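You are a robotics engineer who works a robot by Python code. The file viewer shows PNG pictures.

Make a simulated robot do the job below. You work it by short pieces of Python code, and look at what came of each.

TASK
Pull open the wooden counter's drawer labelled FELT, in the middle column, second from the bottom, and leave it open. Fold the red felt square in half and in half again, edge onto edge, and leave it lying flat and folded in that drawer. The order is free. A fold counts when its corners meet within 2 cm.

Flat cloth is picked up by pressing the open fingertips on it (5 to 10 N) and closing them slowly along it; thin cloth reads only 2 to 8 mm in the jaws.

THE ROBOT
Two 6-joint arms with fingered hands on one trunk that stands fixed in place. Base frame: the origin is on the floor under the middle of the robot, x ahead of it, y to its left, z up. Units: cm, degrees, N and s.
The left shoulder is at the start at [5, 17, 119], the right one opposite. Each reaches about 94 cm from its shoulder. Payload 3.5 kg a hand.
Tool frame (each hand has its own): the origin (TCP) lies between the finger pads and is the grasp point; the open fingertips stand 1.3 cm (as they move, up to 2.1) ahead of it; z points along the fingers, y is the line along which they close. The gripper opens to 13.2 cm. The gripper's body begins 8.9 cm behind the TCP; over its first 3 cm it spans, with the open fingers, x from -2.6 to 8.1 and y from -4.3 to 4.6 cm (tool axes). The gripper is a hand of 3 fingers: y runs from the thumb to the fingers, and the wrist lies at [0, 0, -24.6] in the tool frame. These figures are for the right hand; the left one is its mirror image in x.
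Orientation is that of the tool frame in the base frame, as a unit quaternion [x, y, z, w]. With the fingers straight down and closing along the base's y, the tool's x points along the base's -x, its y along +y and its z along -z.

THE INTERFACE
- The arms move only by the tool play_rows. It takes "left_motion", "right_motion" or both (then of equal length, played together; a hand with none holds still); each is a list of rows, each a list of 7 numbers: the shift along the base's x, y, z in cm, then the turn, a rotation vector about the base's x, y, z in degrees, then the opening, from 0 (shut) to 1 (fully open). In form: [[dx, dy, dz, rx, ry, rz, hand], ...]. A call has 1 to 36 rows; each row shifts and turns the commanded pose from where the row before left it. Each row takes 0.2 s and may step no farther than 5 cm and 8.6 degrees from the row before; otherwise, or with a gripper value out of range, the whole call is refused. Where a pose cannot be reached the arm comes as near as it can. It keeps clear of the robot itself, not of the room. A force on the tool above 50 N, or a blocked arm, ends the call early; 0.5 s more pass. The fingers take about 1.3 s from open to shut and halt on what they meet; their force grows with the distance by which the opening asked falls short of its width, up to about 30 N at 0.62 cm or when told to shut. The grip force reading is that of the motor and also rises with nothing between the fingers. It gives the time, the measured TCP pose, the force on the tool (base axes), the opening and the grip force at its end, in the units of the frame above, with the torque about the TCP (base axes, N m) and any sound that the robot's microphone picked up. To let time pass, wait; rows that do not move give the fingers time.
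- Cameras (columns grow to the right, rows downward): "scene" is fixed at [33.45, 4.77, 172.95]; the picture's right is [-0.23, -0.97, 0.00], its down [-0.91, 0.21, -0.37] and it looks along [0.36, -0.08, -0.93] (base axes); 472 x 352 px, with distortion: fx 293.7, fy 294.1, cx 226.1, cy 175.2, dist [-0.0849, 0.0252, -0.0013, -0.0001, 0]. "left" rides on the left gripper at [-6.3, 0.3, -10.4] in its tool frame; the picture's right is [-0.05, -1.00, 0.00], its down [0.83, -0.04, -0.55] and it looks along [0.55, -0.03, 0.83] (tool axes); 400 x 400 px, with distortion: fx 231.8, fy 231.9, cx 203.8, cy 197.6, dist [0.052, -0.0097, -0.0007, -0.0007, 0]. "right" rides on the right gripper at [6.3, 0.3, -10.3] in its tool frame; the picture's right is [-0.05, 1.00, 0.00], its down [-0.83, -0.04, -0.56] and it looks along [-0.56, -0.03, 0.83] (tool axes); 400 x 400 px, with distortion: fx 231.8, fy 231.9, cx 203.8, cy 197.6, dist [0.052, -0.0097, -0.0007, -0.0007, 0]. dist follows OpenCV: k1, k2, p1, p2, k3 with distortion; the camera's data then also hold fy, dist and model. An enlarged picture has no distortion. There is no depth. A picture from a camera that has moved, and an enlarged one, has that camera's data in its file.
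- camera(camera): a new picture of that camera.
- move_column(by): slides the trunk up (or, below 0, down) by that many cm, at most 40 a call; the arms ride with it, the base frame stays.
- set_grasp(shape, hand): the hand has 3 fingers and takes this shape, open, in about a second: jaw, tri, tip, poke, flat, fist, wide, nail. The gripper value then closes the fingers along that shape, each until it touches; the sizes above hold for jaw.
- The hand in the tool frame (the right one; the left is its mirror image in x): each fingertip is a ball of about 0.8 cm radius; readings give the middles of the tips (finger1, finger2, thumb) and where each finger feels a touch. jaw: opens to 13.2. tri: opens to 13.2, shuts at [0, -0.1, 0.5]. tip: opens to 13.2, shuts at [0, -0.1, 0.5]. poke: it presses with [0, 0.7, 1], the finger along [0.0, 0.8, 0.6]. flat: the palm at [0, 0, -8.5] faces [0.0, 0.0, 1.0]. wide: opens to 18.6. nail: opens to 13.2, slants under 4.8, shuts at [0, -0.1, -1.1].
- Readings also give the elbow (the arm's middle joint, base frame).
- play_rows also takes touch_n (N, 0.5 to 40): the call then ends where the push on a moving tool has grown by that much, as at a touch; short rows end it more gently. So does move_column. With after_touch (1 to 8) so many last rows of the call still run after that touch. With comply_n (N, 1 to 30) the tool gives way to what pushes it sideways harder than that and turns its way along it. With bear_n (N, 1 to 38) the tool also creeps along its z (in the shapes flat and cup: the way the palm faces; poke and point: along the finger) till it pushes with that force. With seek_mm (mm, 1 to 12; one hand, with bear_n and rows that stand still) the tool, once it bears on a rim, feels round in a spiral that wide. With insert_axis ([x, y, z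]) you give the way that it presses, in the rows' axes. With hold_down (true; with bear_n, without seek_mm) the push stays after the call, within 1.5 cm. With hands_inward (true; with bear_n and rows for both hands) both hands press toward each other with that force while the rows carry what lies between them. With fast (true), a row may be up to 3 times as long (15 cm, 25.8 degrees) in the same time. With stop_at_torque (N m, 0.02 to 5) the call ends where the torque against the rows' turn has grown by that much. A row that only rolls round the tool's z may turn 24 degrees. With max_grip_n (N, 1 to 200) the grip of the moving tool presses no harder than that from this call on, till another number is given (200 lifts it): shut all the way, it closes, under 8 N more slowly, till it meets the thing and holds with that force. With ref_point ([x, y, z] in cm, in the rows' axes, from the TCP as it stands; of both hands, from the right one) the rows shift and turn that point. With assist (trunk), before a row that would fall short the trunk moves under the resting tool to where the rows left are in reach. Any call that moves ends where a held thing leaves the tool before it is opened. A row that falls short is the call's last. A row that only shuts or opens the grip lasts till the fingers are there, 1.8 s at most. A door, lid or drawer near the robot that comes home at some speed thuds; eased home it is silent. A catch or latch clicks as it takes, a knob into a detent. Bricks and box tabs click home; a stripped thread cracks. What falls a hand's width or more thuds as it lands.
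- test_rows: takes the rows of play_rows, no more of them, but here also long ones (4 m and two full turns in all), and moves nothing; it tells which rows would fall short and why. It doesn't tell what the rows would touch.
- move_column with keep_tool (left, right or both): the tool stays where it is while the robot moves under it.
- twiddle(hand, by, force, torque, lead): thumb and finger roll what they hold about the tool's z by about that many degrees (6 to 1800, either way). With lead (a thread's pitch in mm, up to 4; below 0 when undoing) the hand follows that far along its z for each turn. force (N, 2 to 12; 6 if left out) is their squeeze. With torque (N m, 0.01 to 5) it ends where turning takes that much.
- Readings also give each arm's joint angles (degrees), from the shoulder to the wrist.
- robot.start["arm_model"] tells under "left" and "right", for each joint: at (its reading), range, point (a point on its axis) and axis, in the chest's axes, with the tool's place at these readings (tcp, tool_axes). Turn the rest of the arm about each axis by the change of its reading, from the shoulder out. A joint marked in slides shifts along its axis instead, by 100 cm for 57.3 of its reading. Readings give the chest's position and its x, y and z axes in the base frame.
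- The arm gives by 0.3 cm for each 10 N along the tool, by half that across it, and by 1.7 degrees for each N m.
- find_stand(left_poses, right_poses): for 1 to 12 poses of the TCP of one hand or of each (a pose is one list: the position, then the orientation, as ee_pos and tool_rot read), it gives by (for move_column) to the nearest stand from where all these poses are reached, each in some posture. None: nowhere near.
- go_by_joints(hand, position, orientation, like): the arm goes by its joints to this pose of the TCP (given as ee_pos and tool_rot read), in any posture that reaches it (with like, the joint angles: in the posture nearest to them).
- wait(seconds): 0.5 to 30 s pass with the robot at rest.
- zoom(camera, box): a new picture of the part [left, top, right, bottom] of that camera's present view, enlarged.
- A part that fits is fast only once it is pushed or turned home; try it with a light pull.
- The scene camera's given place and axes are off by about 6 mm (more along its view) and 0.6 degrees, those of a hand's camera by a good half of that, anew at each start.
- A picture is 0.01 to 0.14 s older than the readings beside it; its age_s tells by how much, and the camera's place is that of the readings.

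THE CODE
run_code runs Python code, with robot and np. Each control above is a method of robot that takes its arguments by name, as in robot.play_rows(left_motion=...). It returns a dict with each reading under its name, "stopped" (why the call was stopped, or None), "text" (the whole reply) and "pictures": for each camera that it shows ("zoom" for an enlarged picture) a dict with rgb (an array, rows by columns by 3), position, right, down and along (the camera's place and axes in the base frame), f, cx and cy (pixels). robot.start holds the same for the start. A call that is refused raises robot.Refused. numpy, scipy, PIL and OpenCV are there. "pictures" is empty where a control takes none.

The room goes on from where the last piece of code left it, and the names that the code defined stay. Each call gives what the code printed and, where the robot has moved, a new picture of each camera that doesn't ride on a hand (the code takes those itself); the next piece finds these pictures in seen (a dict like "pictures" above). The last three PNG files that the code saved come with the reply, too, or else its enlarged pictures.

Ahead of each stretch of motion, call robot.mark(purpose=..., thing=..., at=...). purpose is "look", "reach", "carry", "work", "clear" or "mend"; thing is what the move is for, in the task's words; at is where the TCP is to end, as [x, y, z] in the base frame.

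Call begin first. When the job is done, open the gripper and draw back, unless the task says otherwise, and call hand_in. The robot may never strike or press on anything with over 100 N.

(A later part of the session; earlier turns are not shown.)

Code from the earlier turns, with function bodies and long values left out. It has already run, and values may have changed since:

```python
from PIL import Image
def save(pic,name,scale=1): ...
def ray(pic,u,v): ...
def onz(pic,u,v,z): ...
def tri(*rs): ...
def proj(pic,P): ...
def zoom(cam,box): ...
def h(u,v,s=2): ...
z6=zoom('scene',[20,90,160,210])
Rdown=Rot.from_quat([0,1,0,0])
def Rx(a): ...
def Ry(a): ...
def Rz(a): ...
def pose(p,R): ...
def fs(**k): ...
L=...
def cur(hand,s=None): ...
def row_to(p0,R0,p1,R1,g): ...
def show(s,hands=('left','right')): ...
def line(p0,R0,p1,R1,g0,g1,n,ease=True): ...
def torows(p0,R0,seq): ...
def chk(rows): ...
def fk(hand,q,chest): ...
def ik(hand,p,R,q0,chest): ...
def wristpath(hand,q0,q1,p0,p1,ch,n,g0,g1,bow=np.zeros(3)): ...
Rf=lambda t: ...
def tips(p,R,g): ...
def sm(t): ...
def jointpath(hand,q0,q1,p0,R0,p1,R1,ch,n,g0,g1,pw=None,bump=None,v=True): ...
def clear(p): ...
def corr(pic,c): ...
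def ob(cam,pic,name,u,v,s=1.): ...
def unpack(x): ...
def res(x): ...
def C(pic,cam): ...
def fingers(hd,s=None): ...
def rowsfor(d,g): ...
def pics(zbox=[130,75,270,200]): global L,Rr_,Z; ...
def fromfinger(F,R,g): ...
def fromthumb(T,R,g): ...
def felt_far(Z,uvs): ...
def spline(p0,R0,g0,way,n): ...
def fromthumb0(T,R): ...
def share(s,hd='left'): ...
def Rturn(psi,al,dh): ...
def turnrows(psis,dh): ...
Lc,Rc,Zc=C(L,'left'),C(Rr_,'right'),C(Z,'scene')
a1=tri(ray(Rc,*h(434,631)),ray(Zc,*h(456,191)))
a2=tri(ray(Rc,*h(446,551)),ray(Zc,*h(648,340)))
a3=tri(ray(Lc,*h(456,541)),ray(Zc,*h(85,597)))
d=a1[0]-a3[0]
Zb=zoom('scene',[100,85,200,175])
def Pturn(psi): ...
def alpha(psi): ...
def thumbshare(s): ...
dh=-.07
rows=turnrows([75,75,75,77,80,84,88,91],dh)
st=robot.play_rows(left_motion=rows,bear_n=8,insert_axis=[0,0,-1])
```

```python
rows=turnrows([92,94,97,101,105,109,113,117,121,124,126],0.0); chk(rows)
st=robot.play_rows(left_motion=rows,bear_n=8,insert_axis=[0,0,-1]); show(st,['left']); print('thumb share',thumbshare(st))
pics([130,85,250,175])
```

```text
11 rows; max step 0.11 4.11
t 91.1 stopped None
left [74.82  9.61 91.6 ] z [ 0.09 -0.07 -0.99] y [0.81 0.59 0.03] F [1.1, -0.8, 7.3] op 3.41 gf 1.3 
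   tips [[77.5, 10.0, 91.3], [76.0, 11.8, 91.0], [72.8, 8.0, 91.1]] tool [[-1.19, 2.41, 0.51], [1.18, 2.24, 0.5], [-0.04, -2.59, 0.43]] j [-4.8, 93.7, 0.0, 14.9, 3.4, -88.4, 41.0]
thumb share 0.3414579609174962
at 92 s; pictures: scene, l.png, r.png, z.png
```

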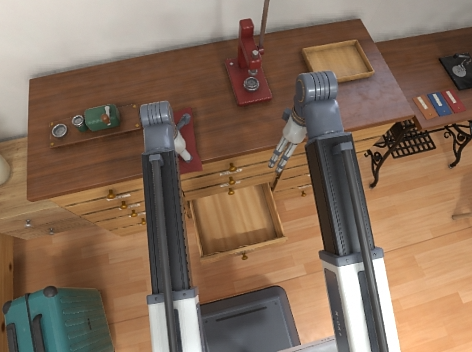

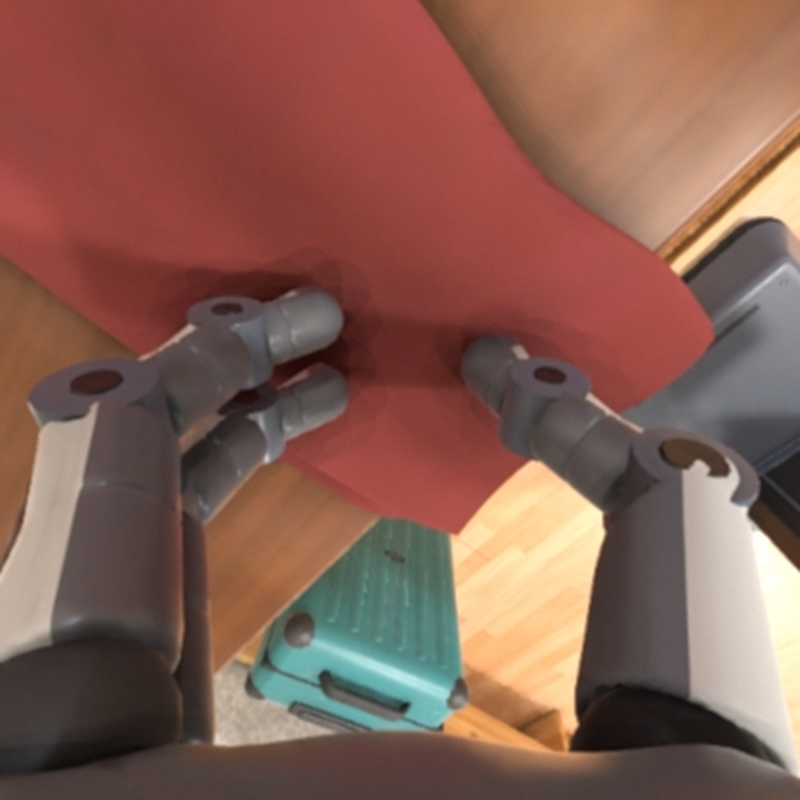

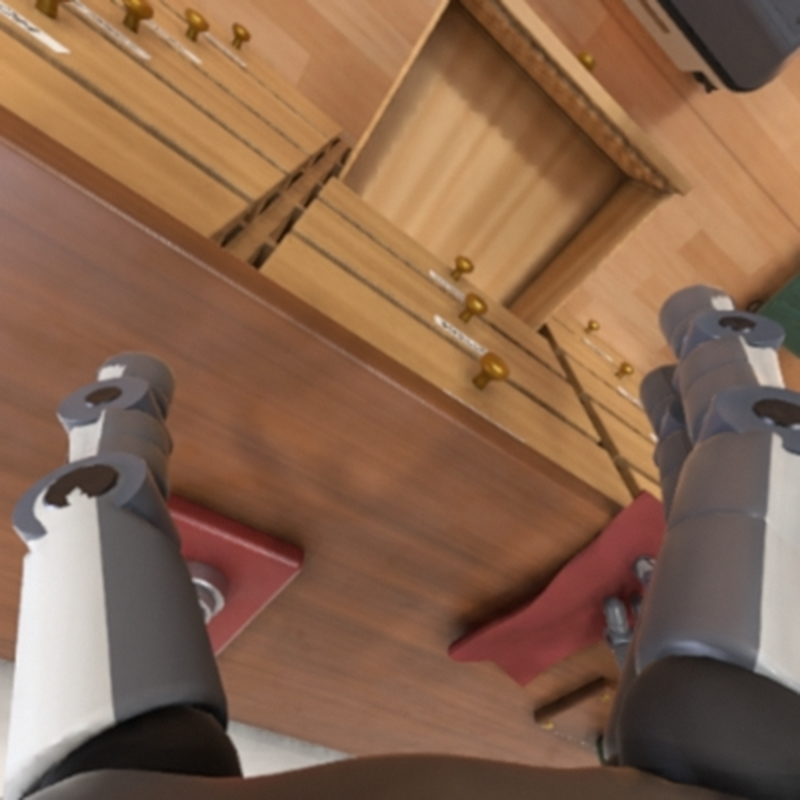

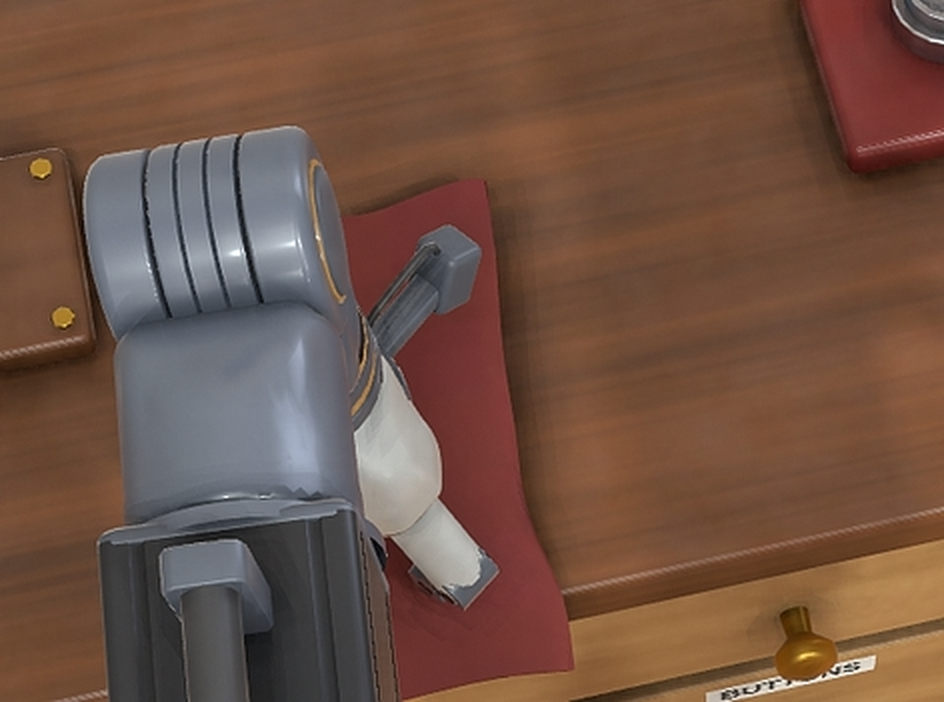

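```python
Lc,Rc,Zc=C(L,'left'),C(Rr_,'right'),C(Z,'scene')
print('far fold',tri(ray(Rc,*h(448,655)),ray(Zc,*h(484,180))))
print('far free',onz(Rc,*h(526,686),90.9))
print('near fold',tri(ray(Rc,*h(645,491)),ray(Zc,*h(573,668))),tri(ray(Lc,*h(712,335)),ray(Zc,*h(573,668))))
for zz in (89.5,90,90.5): print('near free',zz,onz(Lc,*h(459,535),zz).round(1),'near edge',onz(Lc,*h(620,413),zz).round(1),onz(Lc,*h(530,462),zz).round(1),onz(Zc,*h(410,695),zz).round(1))
print('free side',[onz(Lc,*h(*uv),90.3).round(1) for uv in [(0,256),(135,350),(285,460),(378,517)]])
a=zoom('right',[210,230,340,360]); save(a,'a.png',2)
b=zoom('left',[120,140,370,290]); save(b,'b.png',2)
```

```text
far fold (array([89.89004017,  2.55074454, 92.32962039]), [0.14, 0.14])
far free [91.98863614 14.26942165 90.9       ]
near fold (array([68.30208734,  3.51491957, 89.10178701]), [0.07, 0.07]) (array([68.01575053,  3.61486886, 89.57368985]), [0.09, 0.09])
near free 89.5 [68.3 14.5 89.5] near edge [67.9  7.1 89.5] [68.7 10.3 89.5] [68.4 10.1 89.5]
near free 90 [68.6 14.1 90. ] near edge [68.2  7.  90. ] [69.  10.2 90. ] [68.2 10.1 90. ]
near free 90.5 [69.  13.8 90.5] near edge [68.6  7.  90.5] [69.3 10.  90.5] [68.  10.1 90.5]
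free side [array([84.7, 14.4, 90.3]), array([80.9, 14.7, 90.3]), array([75.4, 15.2, 90.3]), array([71.6, 15.2, 90.3])]
at 92 s; pictures: a.png, b.png
```

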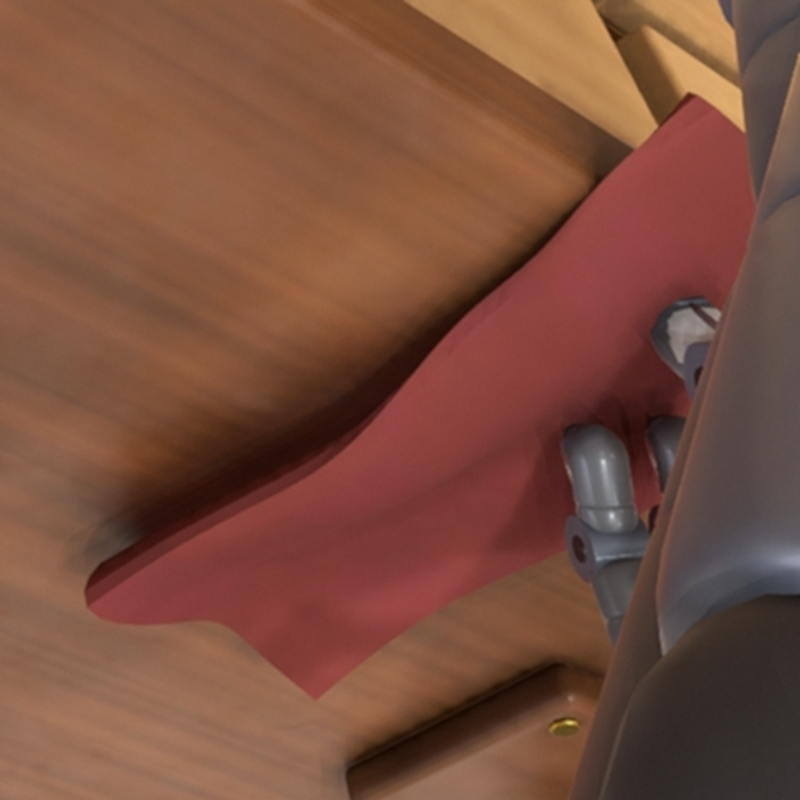

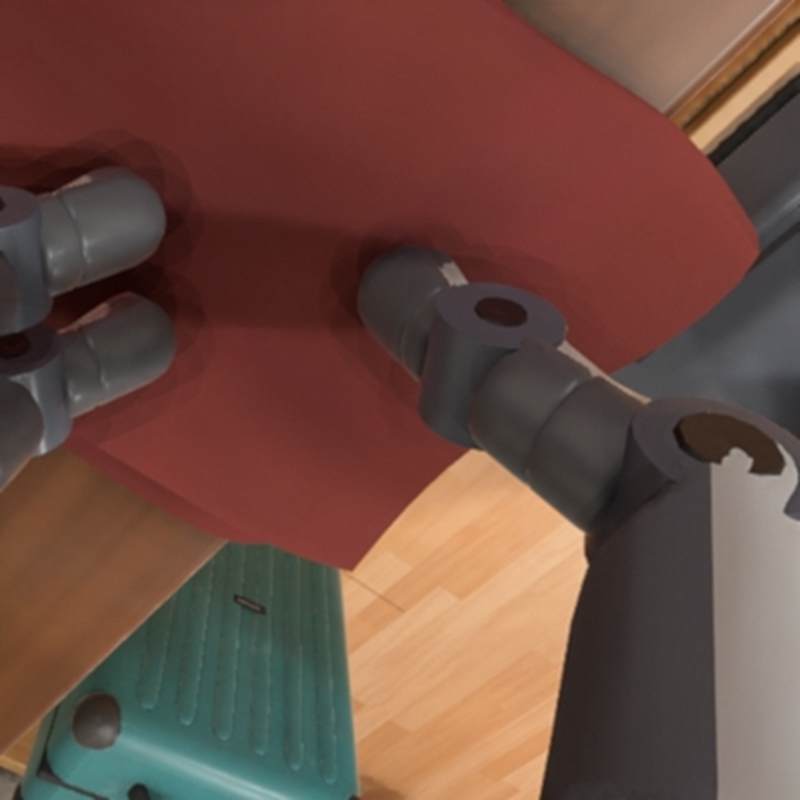

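```python
pl,Rl=cur('left')
way=[(pl+[0,0,2],Rl,.27),(fromfinger([74.3,9.6,94.6],Ry(-20)*Rz(-72)*Rdown,.48),Ry(-20)*Rz(-72)*Rdown,.48),(fromfinger([71.8,9,92.8],Rf(52),.5),Rf(52),.5)]
seq=spline(pl,Rl,.27,way,16)
rl=torows(pl,Rl,seq);chk(rl)
print([tips(*s)[2,[0,2]].round(1).tolist() for s in seq])
t=robot.test_rows(left_motion=rl)['text'];print(t)
ok=all(not(tt[0]>66.9 and tt[2]<92) for tt in [tips(*s)[2] for s in seq[2:]])
if t.startswith('every') and ok:
    robot.mark(purpose='reach',thing='short end of the red felt square',at=[69.3,9,90.6])
    st=robot.play_rows(left_motion=rl); show(st,['left'])
    pics([130,85,250,175])
```

```text
16 rows; max step 1.21 6.38
[[72.7, 92.2], [72.7, 93.1], [72.5, 93.1], [71.6, 93.1], [70.2, 92.9], [68.6, 92.6], [67.4, 92.2], [66.9, 91.9], [66.6, 91.4], [66.4, 90.8], [66.2, 90.1], [66.2, 89.3], [66.2, 88.4], [66.3, 87.6], [66.5, 86.9], [66.6, 86.3]]
every row is in reach
left fingertips at the last pose, as now bent (base frame): [[70.8, 7.9, 91.1], [70.5, 10.3, 91.0], [67.6, 9.0, 87.2]]
at 92 s; pictures: scene
```

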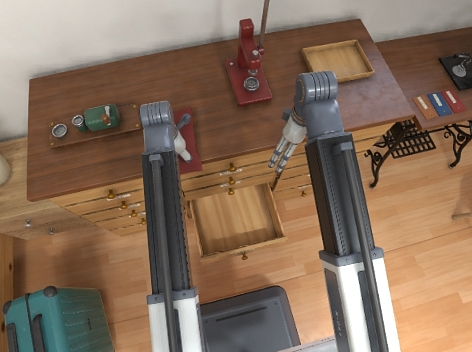

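```python
way=[(pl+[0,0,2.2],Rl,.27),(fromfinger([74.0,9.6,95.1],Ry(-20)*Rz(-72)*Rdown,.48),Ry(-20)*Rz(-72)*Rdown,.48),(fromfinger([71.7,9,92.8],Rf(52),.5),Rf(52),.5)]
seq=spline(pl,Rl,.27,way,16)
rl=torows(pl,Rl,seq);chk(rl)
t=robot.test_rows(left_motion=rl)['text']
if t.startswith('every'):
    robot.mark(purpose='reach',thing='short end of the red felt square',at=[69.3,9,90.6])
    st=robot.play_rows(left_motion=rl); show(st,['left'])
    pics([130,85,250,175])
```

```text
16 rows; max step 1.32 6.41
t 95.2 stopped None
left [68.82  8.83 89.45] z [ 0.78 -0.   -0.62] y [0.62 0.01 0.78] F [-0.3, -0.2, -0.3] op 6.56 gf 0.1 
   tips [[71.8, 7.6, 92.3], [71.8, 10.0, 92.3], [66.5, 8.8, 85.9]] tool [[-1.22, 4.13, 0.58], [1.15, 4.1, 0.49], [-0.01, -4.21, 0.37]] j [-10.1, 81.2, 0.0, 2.1, -15.1, -30.8, 19.9]
at 95 s; pictures: scene, l.png, r.png, z.png
```

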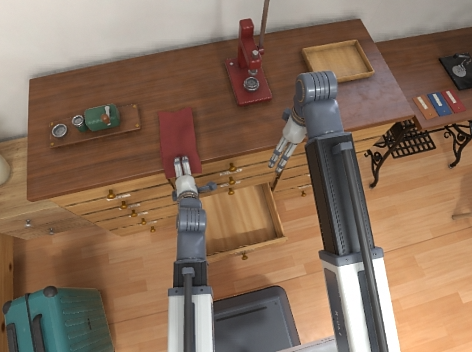

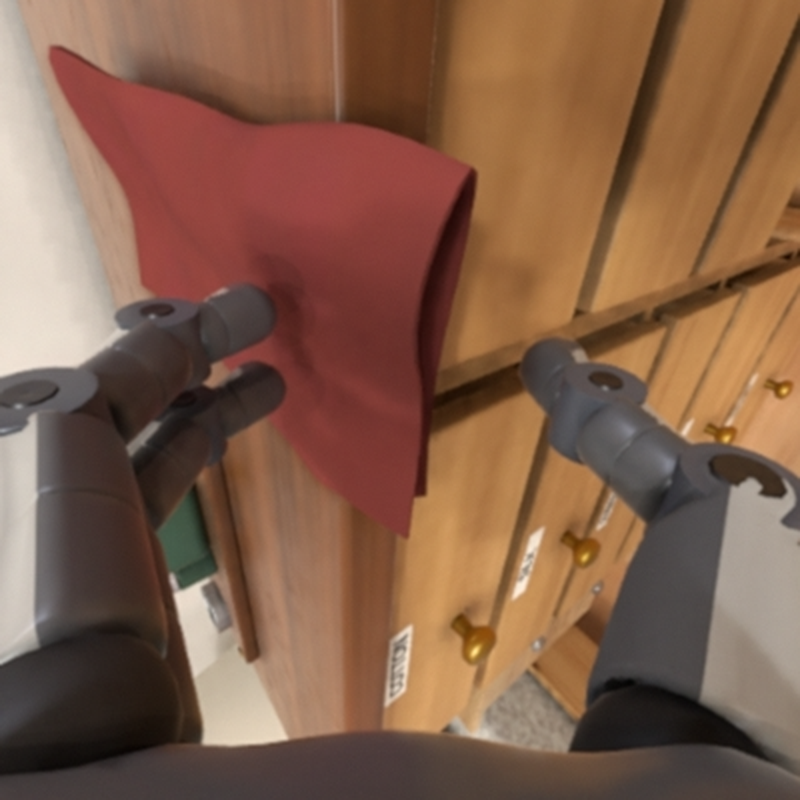

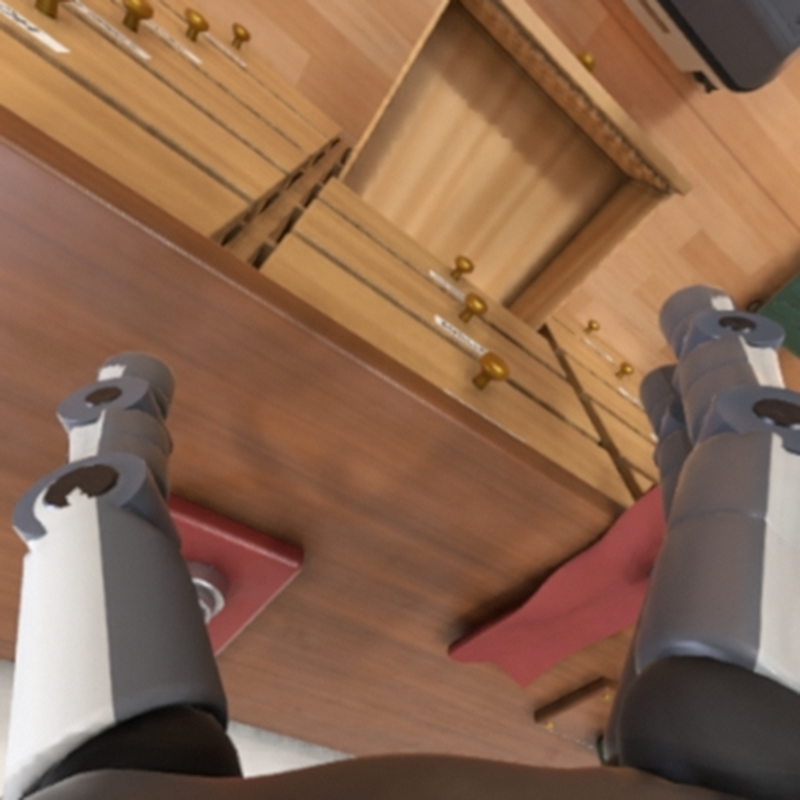

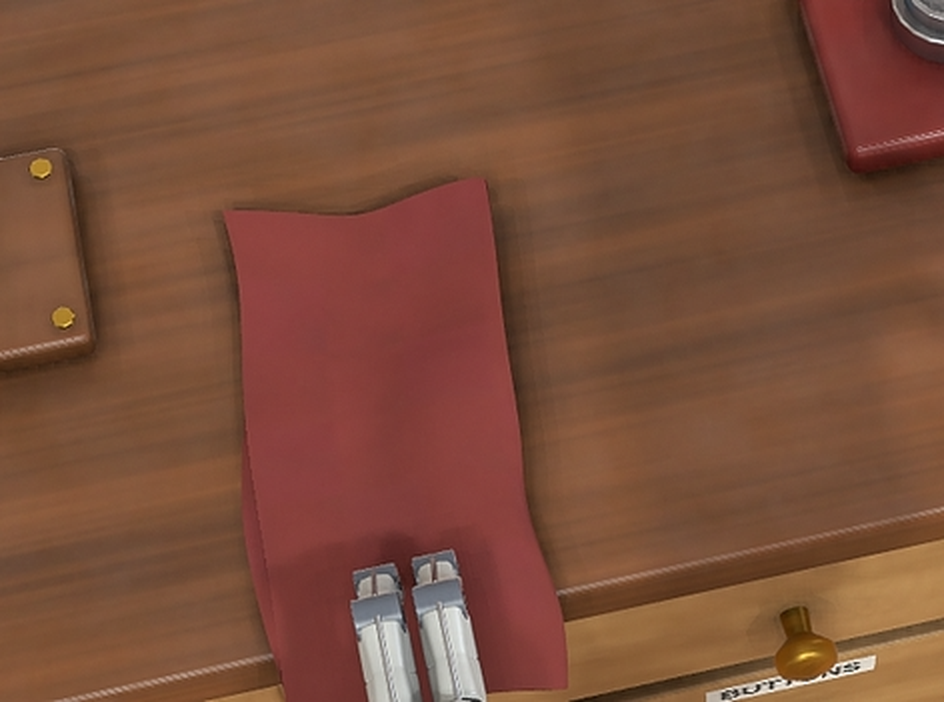

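```python
Lc,Rc,Zc=C(L,'left'),C(Rr_,'right'),C(Z,'scene')
Z2=zoom('scene',[150,130,220,200]); save(Z2,'z.png',2); Z2c=C(Z2,'scene')
print('near fold',tri(ray(Lc,*h(474,168)),ray(Zc,*h(567,688))))
print('far fold',tri(ray(Lc,*h(52,46)),ray(Zc,*h(484,180)),ray(Rc,*h(448,655))))
print('far free',tri(ray(Lc,*h(140,285)),ray(Zc,*h(223,211)),ray(Rc,*h(526,686))))
for nm,uv,ys in (('top free',(407,538),(14,14.5,15)),('low free',(424,496),(14,14.5,15)),('top mid',(418,340),(8,9,10)),('low mid',(442,340),(8,9,10))):
    o,d=ray(Lc,*h(*uv)); print(nm,[(o+d*(y-o[1])/d[1]).round(1).tolist() for y in ys])
a=zoom('left',[140,60,300,280]); save(a,'a.png',2)
```

```text
near fold (array([67.32418492,  3.96213581, 89.32361219]), [0.03, 0.03])
far fold (array([89.89707893,  2.60529721, 92.35055469]), [0.11, 0.14, 0.15])
far free (array([91.50102108, 13.76321867, 91.3137981 ]), [0.13, 0.0, 0.12])
top free [[67.4, 14.0, 90.0], [67.7, 14.5, 89.8], [68.0, 15.0, 89.5]]
low free [[68.5, 14.0, 88.5], [68.8, 14.5, 88.2], [69.2, 15.0, 87.8]]
top mid [[68.4, 8.0, 89.4], [69.9, 9.0, 88.0], [71.4, 10.0, 86.7]]
low mid [[68.1, 8.0, 88.9], [69.5, 9.0, 87.4], [71.0, 10.0, 86.0]]
at 95 s; pictures: z.png, a.png
```

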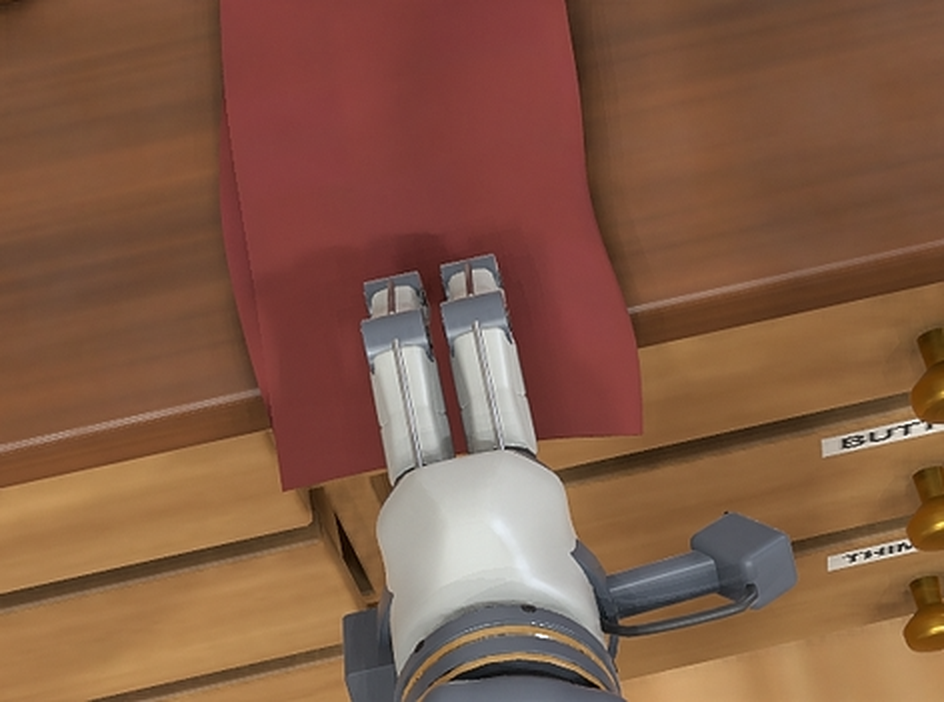

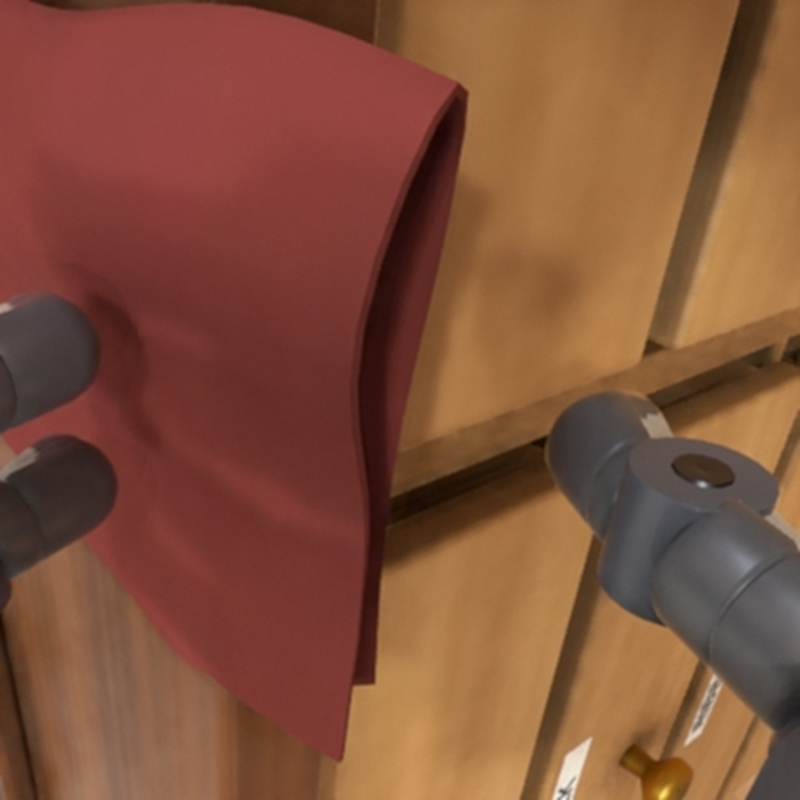

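```python
ac=C(a,'left')
print('top free',tri(ray(ac,*h(342,759)),ray(Z2c,*h(283,491))))
print('near fold',tri(ray(ac,*h(464,90)),ray(Z2c,*h(642,434))))
for uv in [(357,400),(398,450),(368,560),(385,540)]:
    o,d=ray(ac,*h(*uv)); print(uv,[(o+d*(x-o[0])/d[0]).round(1).tolist() for x in (67.3,67.7,68.2)])
```

```text
top free (array([68.02602511, 15.03512812, 89.40975482]), [0.02, 0.02])
near fold (array([67.2765285 ,  3.97075101, 89.34290706]), [0.07, 0.07])
(357, 400) [[67.3, 7.3, 90.4], [67.7, 7.6, 90.1], [68.2, 7.9, 89.6]]
(398, 450) [[67.3, 8.2, 89.6], [67.7, 8.5, 89.2], [68.2, 8.9, 88.7]]
(368, 560) [[67.3, 9.8, 90.0], [67.7, 10.3, 89.6], [68.2, 10.8, 89.1]]
(385, 540) [[67.3, 9.6, 89.7], [67.7, 10.0, 89.3], [68.2, 10.5, 88.8]]
at 95 s; pictures: none, as the robot has not moved
```

```python
plan=[(71.6,9.2,91.9,54,.48),(71.55,9.55,91.65,56,.40),(71.5,9.7,91.6,56,.31),(71.45,9.7,91.6,56,.22),(71.35,9.7,91.65,56,.15),(70.8,9.7,91.7,55,.10),(70.3,9.7,91.55,54,.05),(70.0,9.7,91.4,53,0),(70.0,9.7,91.4,53,0),(70.0,9.7,91.4,53,0),(70.0,9.7,91.4,53,0)]
seq=[(fromfinger([x,y,z],Rf(t),g),Rf(t),g) for x,y,z,t,g in plan]
rl=torows(*cur('left'),seq);chk(rl)
print([tips(*s)[2,[0,2]].round(1).tolist() for s in seq])
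t=robot.test_rows(left_motion=rl)['text']
if t.startswith('every'):
    robot.mark(purpose='reach',thing='short end of the red felt square',at=seq[-1][0].tolist())
    st=robot.play_rows(left_motion=rl); show(st,['left'])
    pics([130,85,250,175])
    a=zoom('left',[140,60,300,280]); save(a,'r.png',2)
else: print(t)
```

```text
11 rows; max step 0.6 2.58
[[66.8, 85.5], [67.6, 85.9], [68.2, 86.9], [68.8, 87.8], [69.2, 88.7], [69.0, 89.3], [68.8, 89.7], [68.9, 90.1], [68.9, 90.1], [68.9, 90.1], [68.9, 90.1]]
t 97.7 stopped None
left [69.09  9.9  91.13] z [ 0.8  -0.   -0.59] y [0.59 0.   0.8 ] F [-1.3, -0.2, -0.7] op 0.92 gf 14.9 
   tips [[69.9, 8.7, 91.6], [69.9, 11.1, 91.6], [68.8, 9.9, 90.5]] tool [[-1.2, 0.89, 0.34], [1.24, 0.89, 0.34], [0.03, -0.65, 0.11]] j [-9.2, 82.3, 0.0, 1.8, -14.9, -29.8, 18.6]
at 98 s; pictures: scene, l.png, z.png, r.png
```

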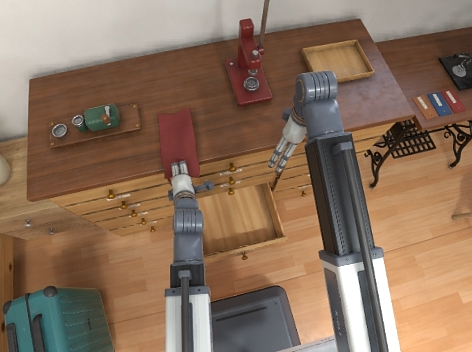

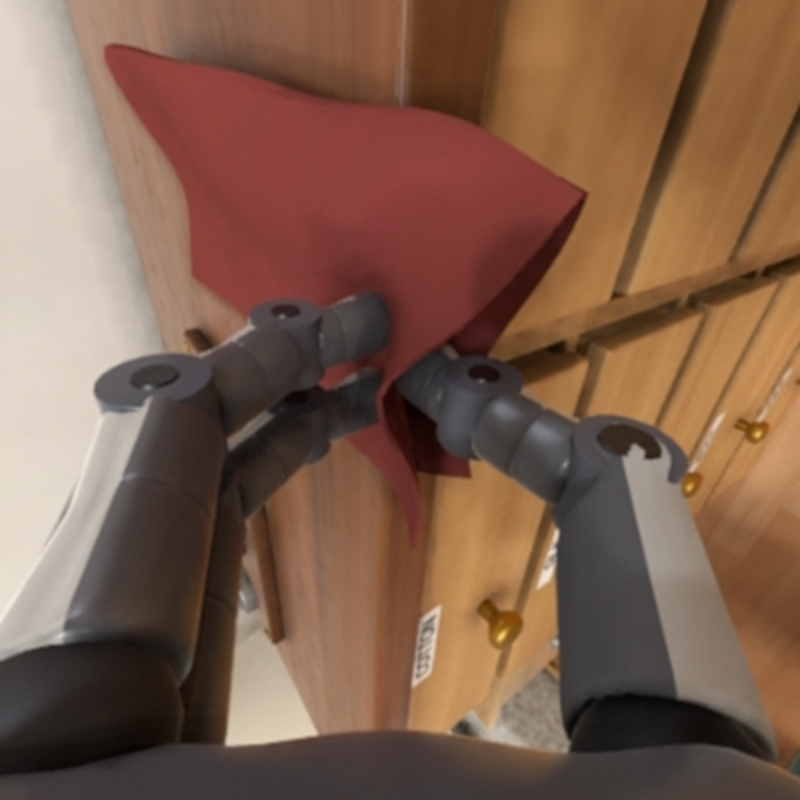

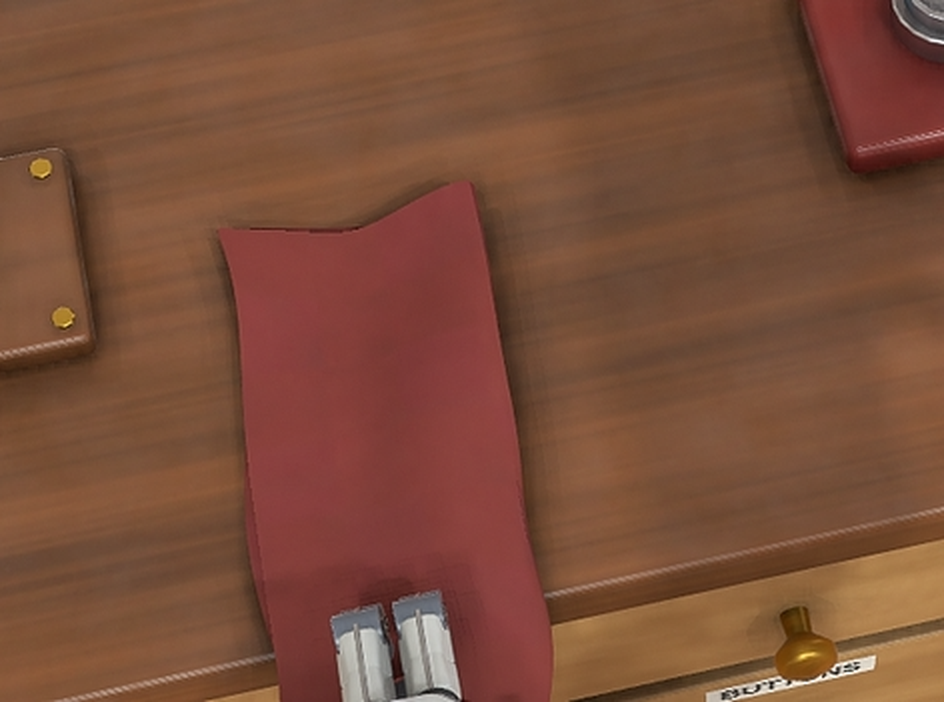

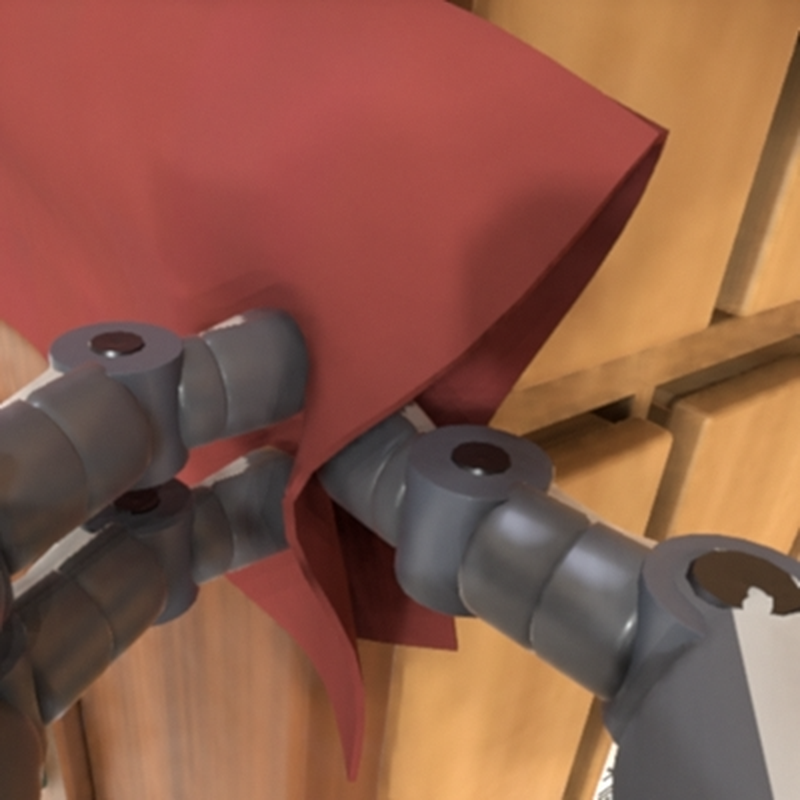

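```python
a=zoom('left',[175,155,265,255]); 
im=np.clip((a['rgb']/255.)**.6*255,0,255); Image.fromarray(im.astype('uint8')).resize((800,800),Image.LANCZOS).save('a.png')
Z2=zoom('scene',[150,130,220,200]); save(Z2,'z.png',2); Z2c=C(Z2,'scene')
b=zoom('right',[280,210,360,300]); save(b,'b.png',2)
Lc=C(L,'left')
o,d=ray(Lc,*h(470,477)); print([(o+d*(y-o[1])/d[1]).round(1).tolist() for y in (14,14.5,15,15.5)])
```

```text
[[67.9, 14.0, 89.0], [68.2, 14.5, 88.6], [68.6, 15.0, 88.2], [68.9, 15.5, 87.8]]
at 98 s; pictures: a.png, z.png, b.png
```

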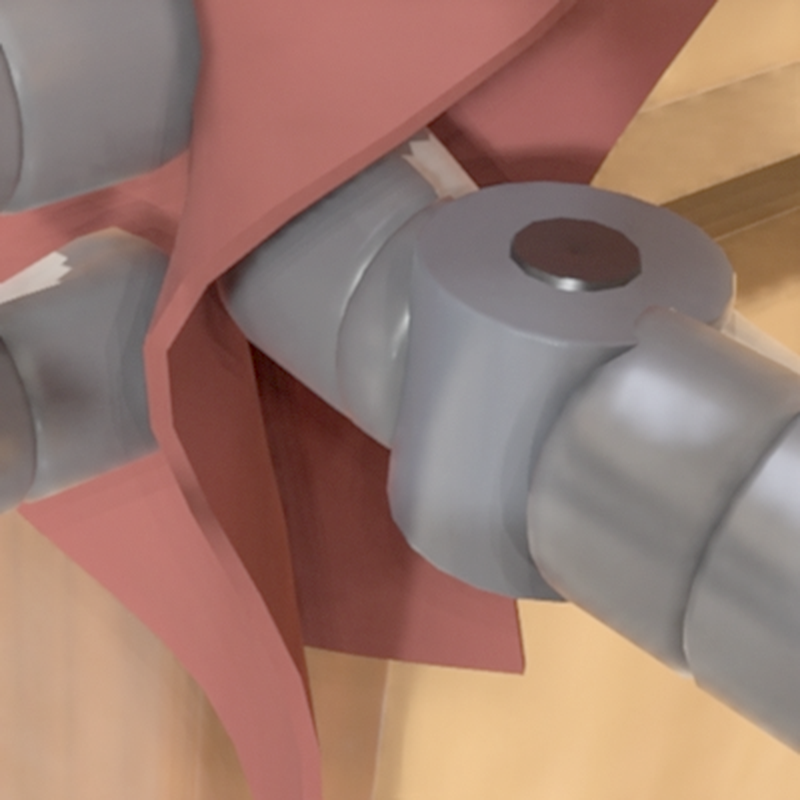

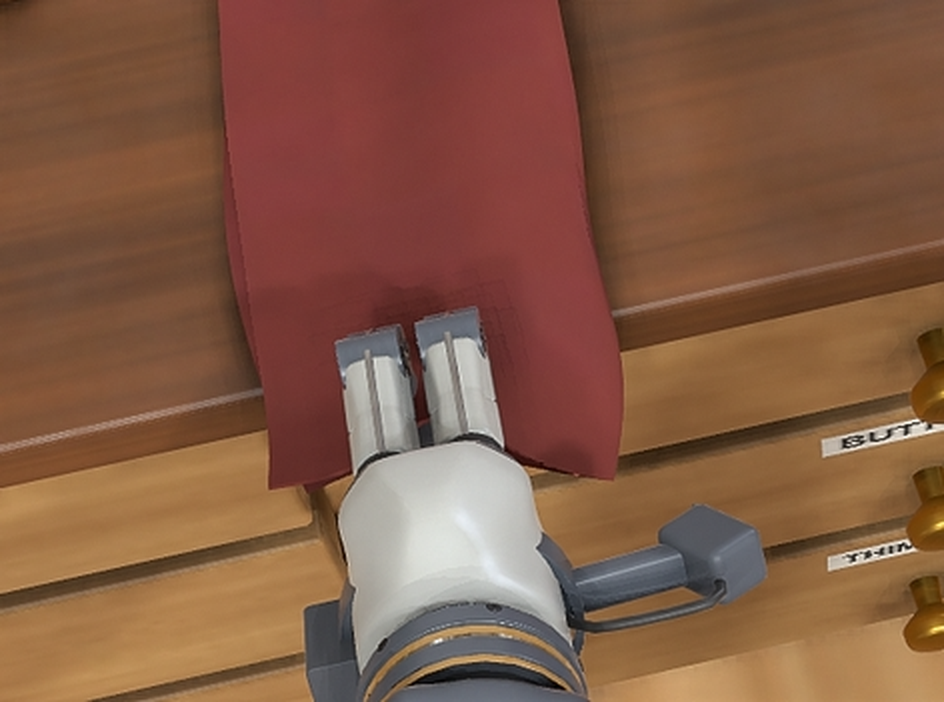

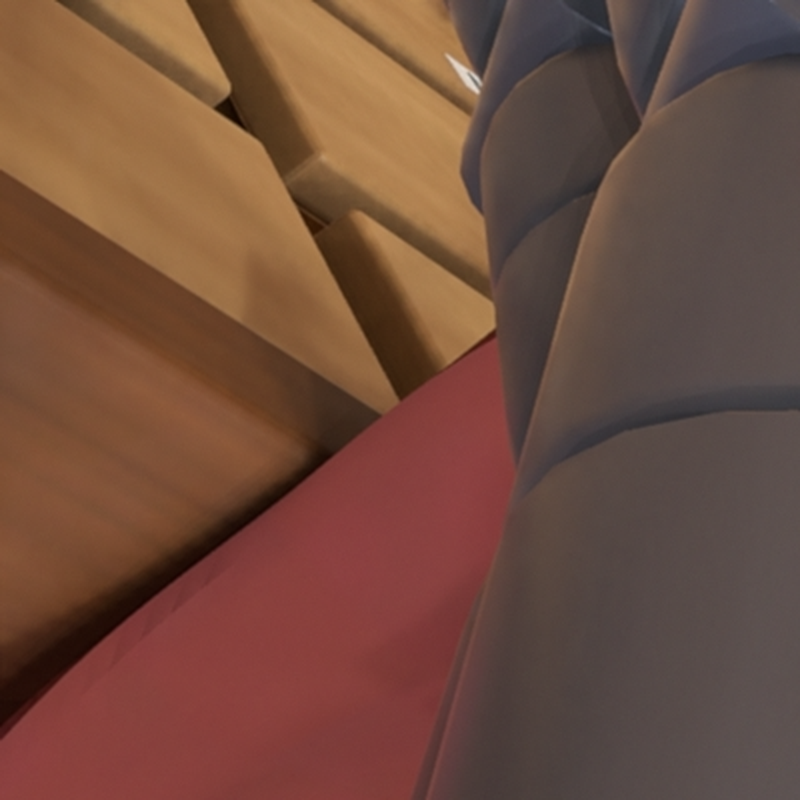

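```python
plan=[(68.7,90.35,54,.06),(68.5,90.2,55,.14),(67.8,90.0,56,.20),(66.9,89.8,56,.25),(66.1,89.3,56,.30),(65.8,88.3,56,.37),(65.9,87.2,56,.44),(66.3,86.2,56,.5)]
seq=[(fromthumb([x,9.7,z],Rf(t),g),Rf(t),g) for x,z,t,g in plan]
rl=torows(*cur('left'),seq);chk(rl)
print([tips(*s)[0,[0,2]].round(1).tolist() for s in seq])
t=robot.test_rows(left_motion=rl)['text']
if t.startswith('every'):
    robot.mark(purpose='mend',thing='short end of the red felt square',at=seq[-1][0].tolist())
    st=robot.play_rows(left_motion=rl); show(st,['left'])
    pics([150,130,220,200])
    a=zoom('left',[140,60,300,280]); save(a,'r.png',2)
else: print(t)
```

```text
8 rows; max step 0.92 1.0
[[70.3, 92.3], [70.6, 93.1], [70.3, 93.6], [69.8, 93.9], [69.4, 94.0], [69.6, 93.7], [70.2, 93.4], [71.1, 93.1]]
t 99.9 stopped None
left [68.27  9.7  89.91] z [ 0.83 -0.   -0.56] y [ 0.56 -0.    0.83] F [-1.0, 1.3, -0.7] op 6.49 gf 0.0 
   tips [[70.9, 8.5, 93.0], [70.9, 10.9, 92.9], [66.3, 9.6, 86.2]] tool [[-1.24, 4.01, 0.49], [1.2, 3.92, 0.55], [-0.09, -4.16, 0.41]] j [-9.8, 79.4, 0.0, 1.2, -19.5, -25.1, 23.2]
at 100 s; pictures: scene, l.png, z.png, r.png
```

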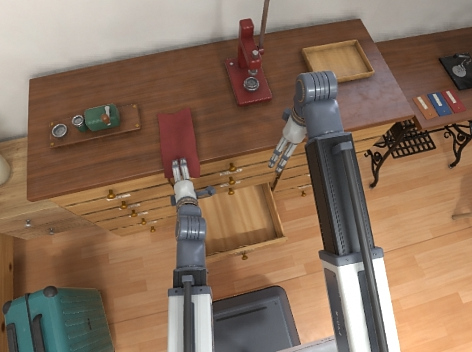

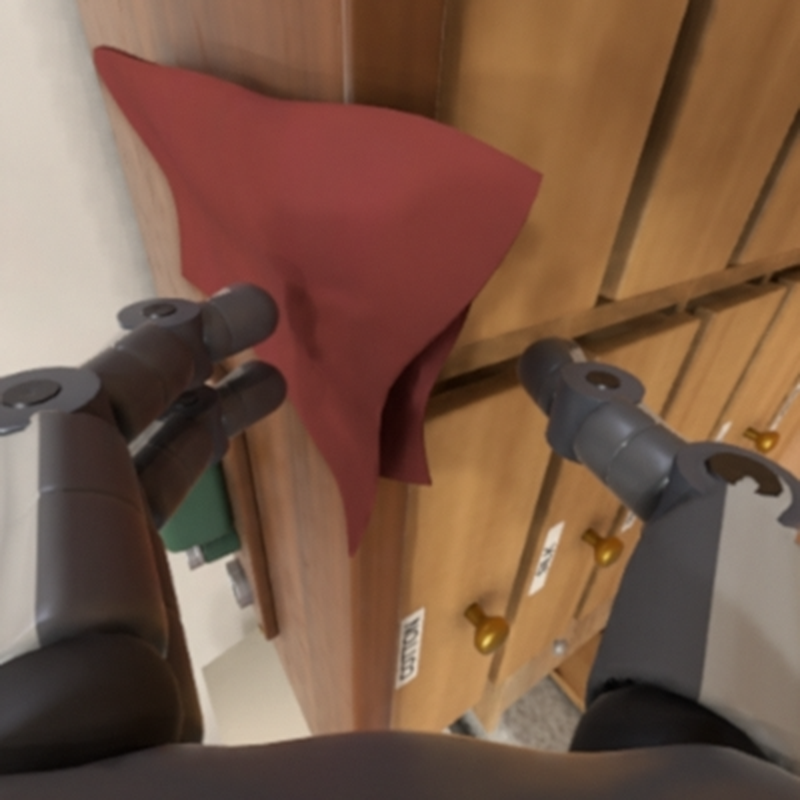

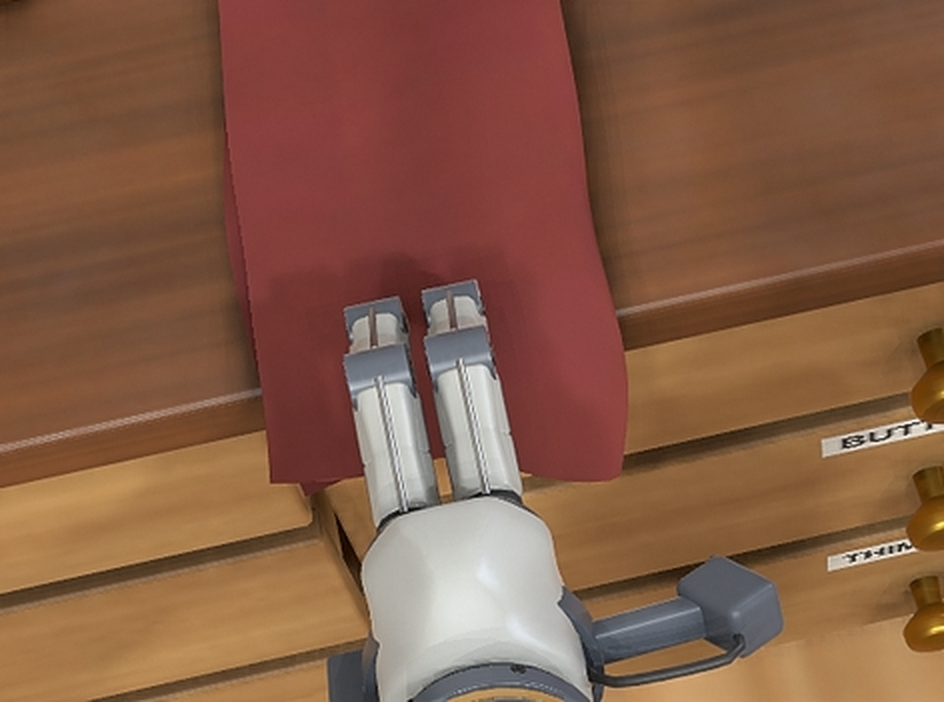

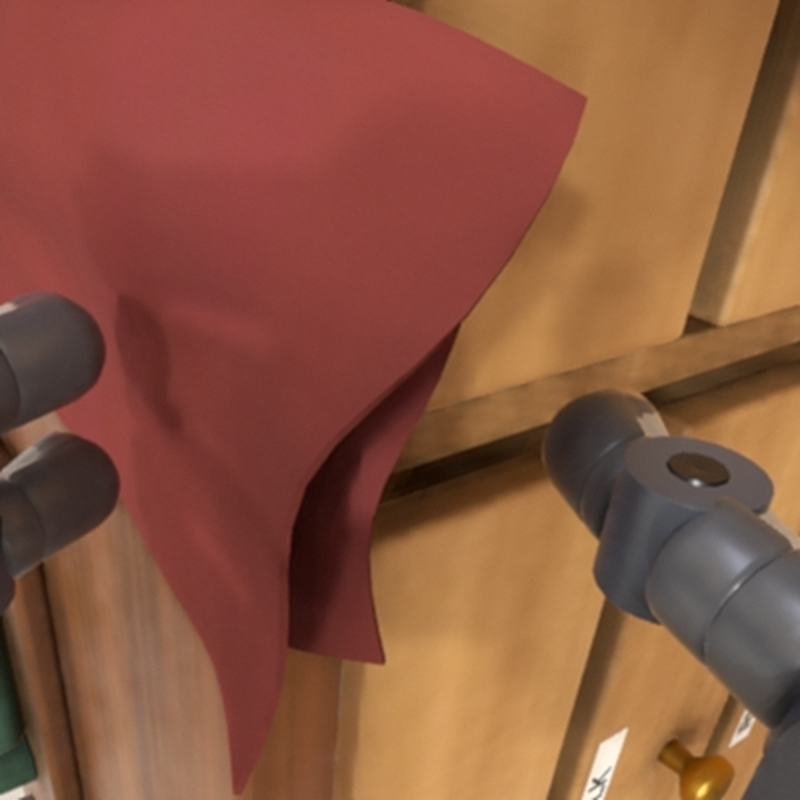

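```python
ac=C(a,'left');Zc=C(Z,'scene')
print('top free',tri(ray(ac,*h(237,795)),ray(Zc,*h(271,483))))
print('low free',tri(ray(ac,*h(384,663)),ray(Zc,*h(307,496))))
print('fold',tri(ray(ac,*h(586,97)),ray(Zc,*h(618,478))))
for uv in [(520,240),(460,322),(415,425),(372,530),(300,500)]:
    o,d=ray(ac,*h(*uv)); print(uv,[(o+d*(x-o[0])/d[0]).round(1).tolist() for x in (67.0,67.5,68,68.5)])
```

```text
top free (array([67.3135026 , 14.98167494, 92.1053588 ]), [0.09, 0.09])
low free (array([68.03188951, 14.39569127, 88.71582703]), [0.08, 0.08])
fold (array([66.63095123,  4.8543414 , 87.92232453]), [0.08, 0.08])
(520, 240) [[67.0, 6.4, 88.2], [67.5, 6.7, 87.7], [68.0, 6.9, 87.2], [68.5, 7.1, 86.6]]
(460, 322) [[67.0, 7.4, 89.1], [67.5, 7.6, 88.6], [68.0, 7.9, 88.1], [68.5, 8.2, 87.6]]
(415, 425) [[67.0, 8.7, 89.6], [67.5, 9.0, 89.2], [68.0, 9.4, 88.7], [68.5, 9.8, 88.3]]
(372, 530) [[67.0, 10.2, 90.2], [67.5, 10.6, 89.8], [68.0, 11.1, 89.4], [68.5, 11.6, 89.0]]
(300, 500) [[67.0, 9.3, 91.4], [67.5, 9.7, 91.0], [68.0, 10.1, 90.7], [68.5, 10.5, 90.4]]
at 100 s; pictures: none, as the robot has not moved
```

```python
plan=[(67.2,85.8,56.5,.52),(68.4,85.8,57,.52),(69.3,86.1,57.5,.50),(69.8,86.7,58,.45),(69.85,87.4,58,.39),(69.85,88.1,58,.33),(69.85,88.7,58,.28),(69.85,89.1,58,.24)]
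seq=[(fromthumb([x,9.6,z],Rf(t),g),Rf(t),g) for x,z,t,g in plan]
rl=torows(*cur('left'),seq);chk(rl)
print([tips(*s)[0,[0,2]].round(1).tolist() for s in seq])
t=robot.test_rows(left_motion=rl)['text']
if t.startswith('every'):
    robot.mark(purpose='mend',thing='short end of the red felt square',at=seq[-1][0].tolist())
    st=robot.play_rows(left_motion=rl); show(st,['left'])
    pics([150,130,220,200])
    a=zoom('left',[140,60,300,280]); save(a,'r.png',2)
else: print(t)
```

```text
8 rows; max step 1.17 0.51
[[72.0, 92.9], [73.2, 93.0], [73.9, 93.1], [74.0, 93.2], [73.6, 93.2], [73.2, 93.2], [72.8, 93.3], [72.5, 93.2]]
t 102.0 stopped None
left [71.07  9.61 91.47] z [ 0.85  0.   -0.53] y [0.53 0.   0.85] F [-0.4, -0.8, -0.7] op 3.4 gf 6.9 
   tips [[72.8, 8.4, 93.3], [72.8, 10.8, 93.2], [70.1, 9.6, 89.2]] tool [[-1.26, 2.45, 0.46], [1.22, 2.38, 0.53], [0.02, -2.49, 0.39]] j [-9.3, 80.9, 0.0, 2.4, -19.4, -24.5, 22.7]
at 102 s; pictures: scene, l.png, z.png, r.png
```

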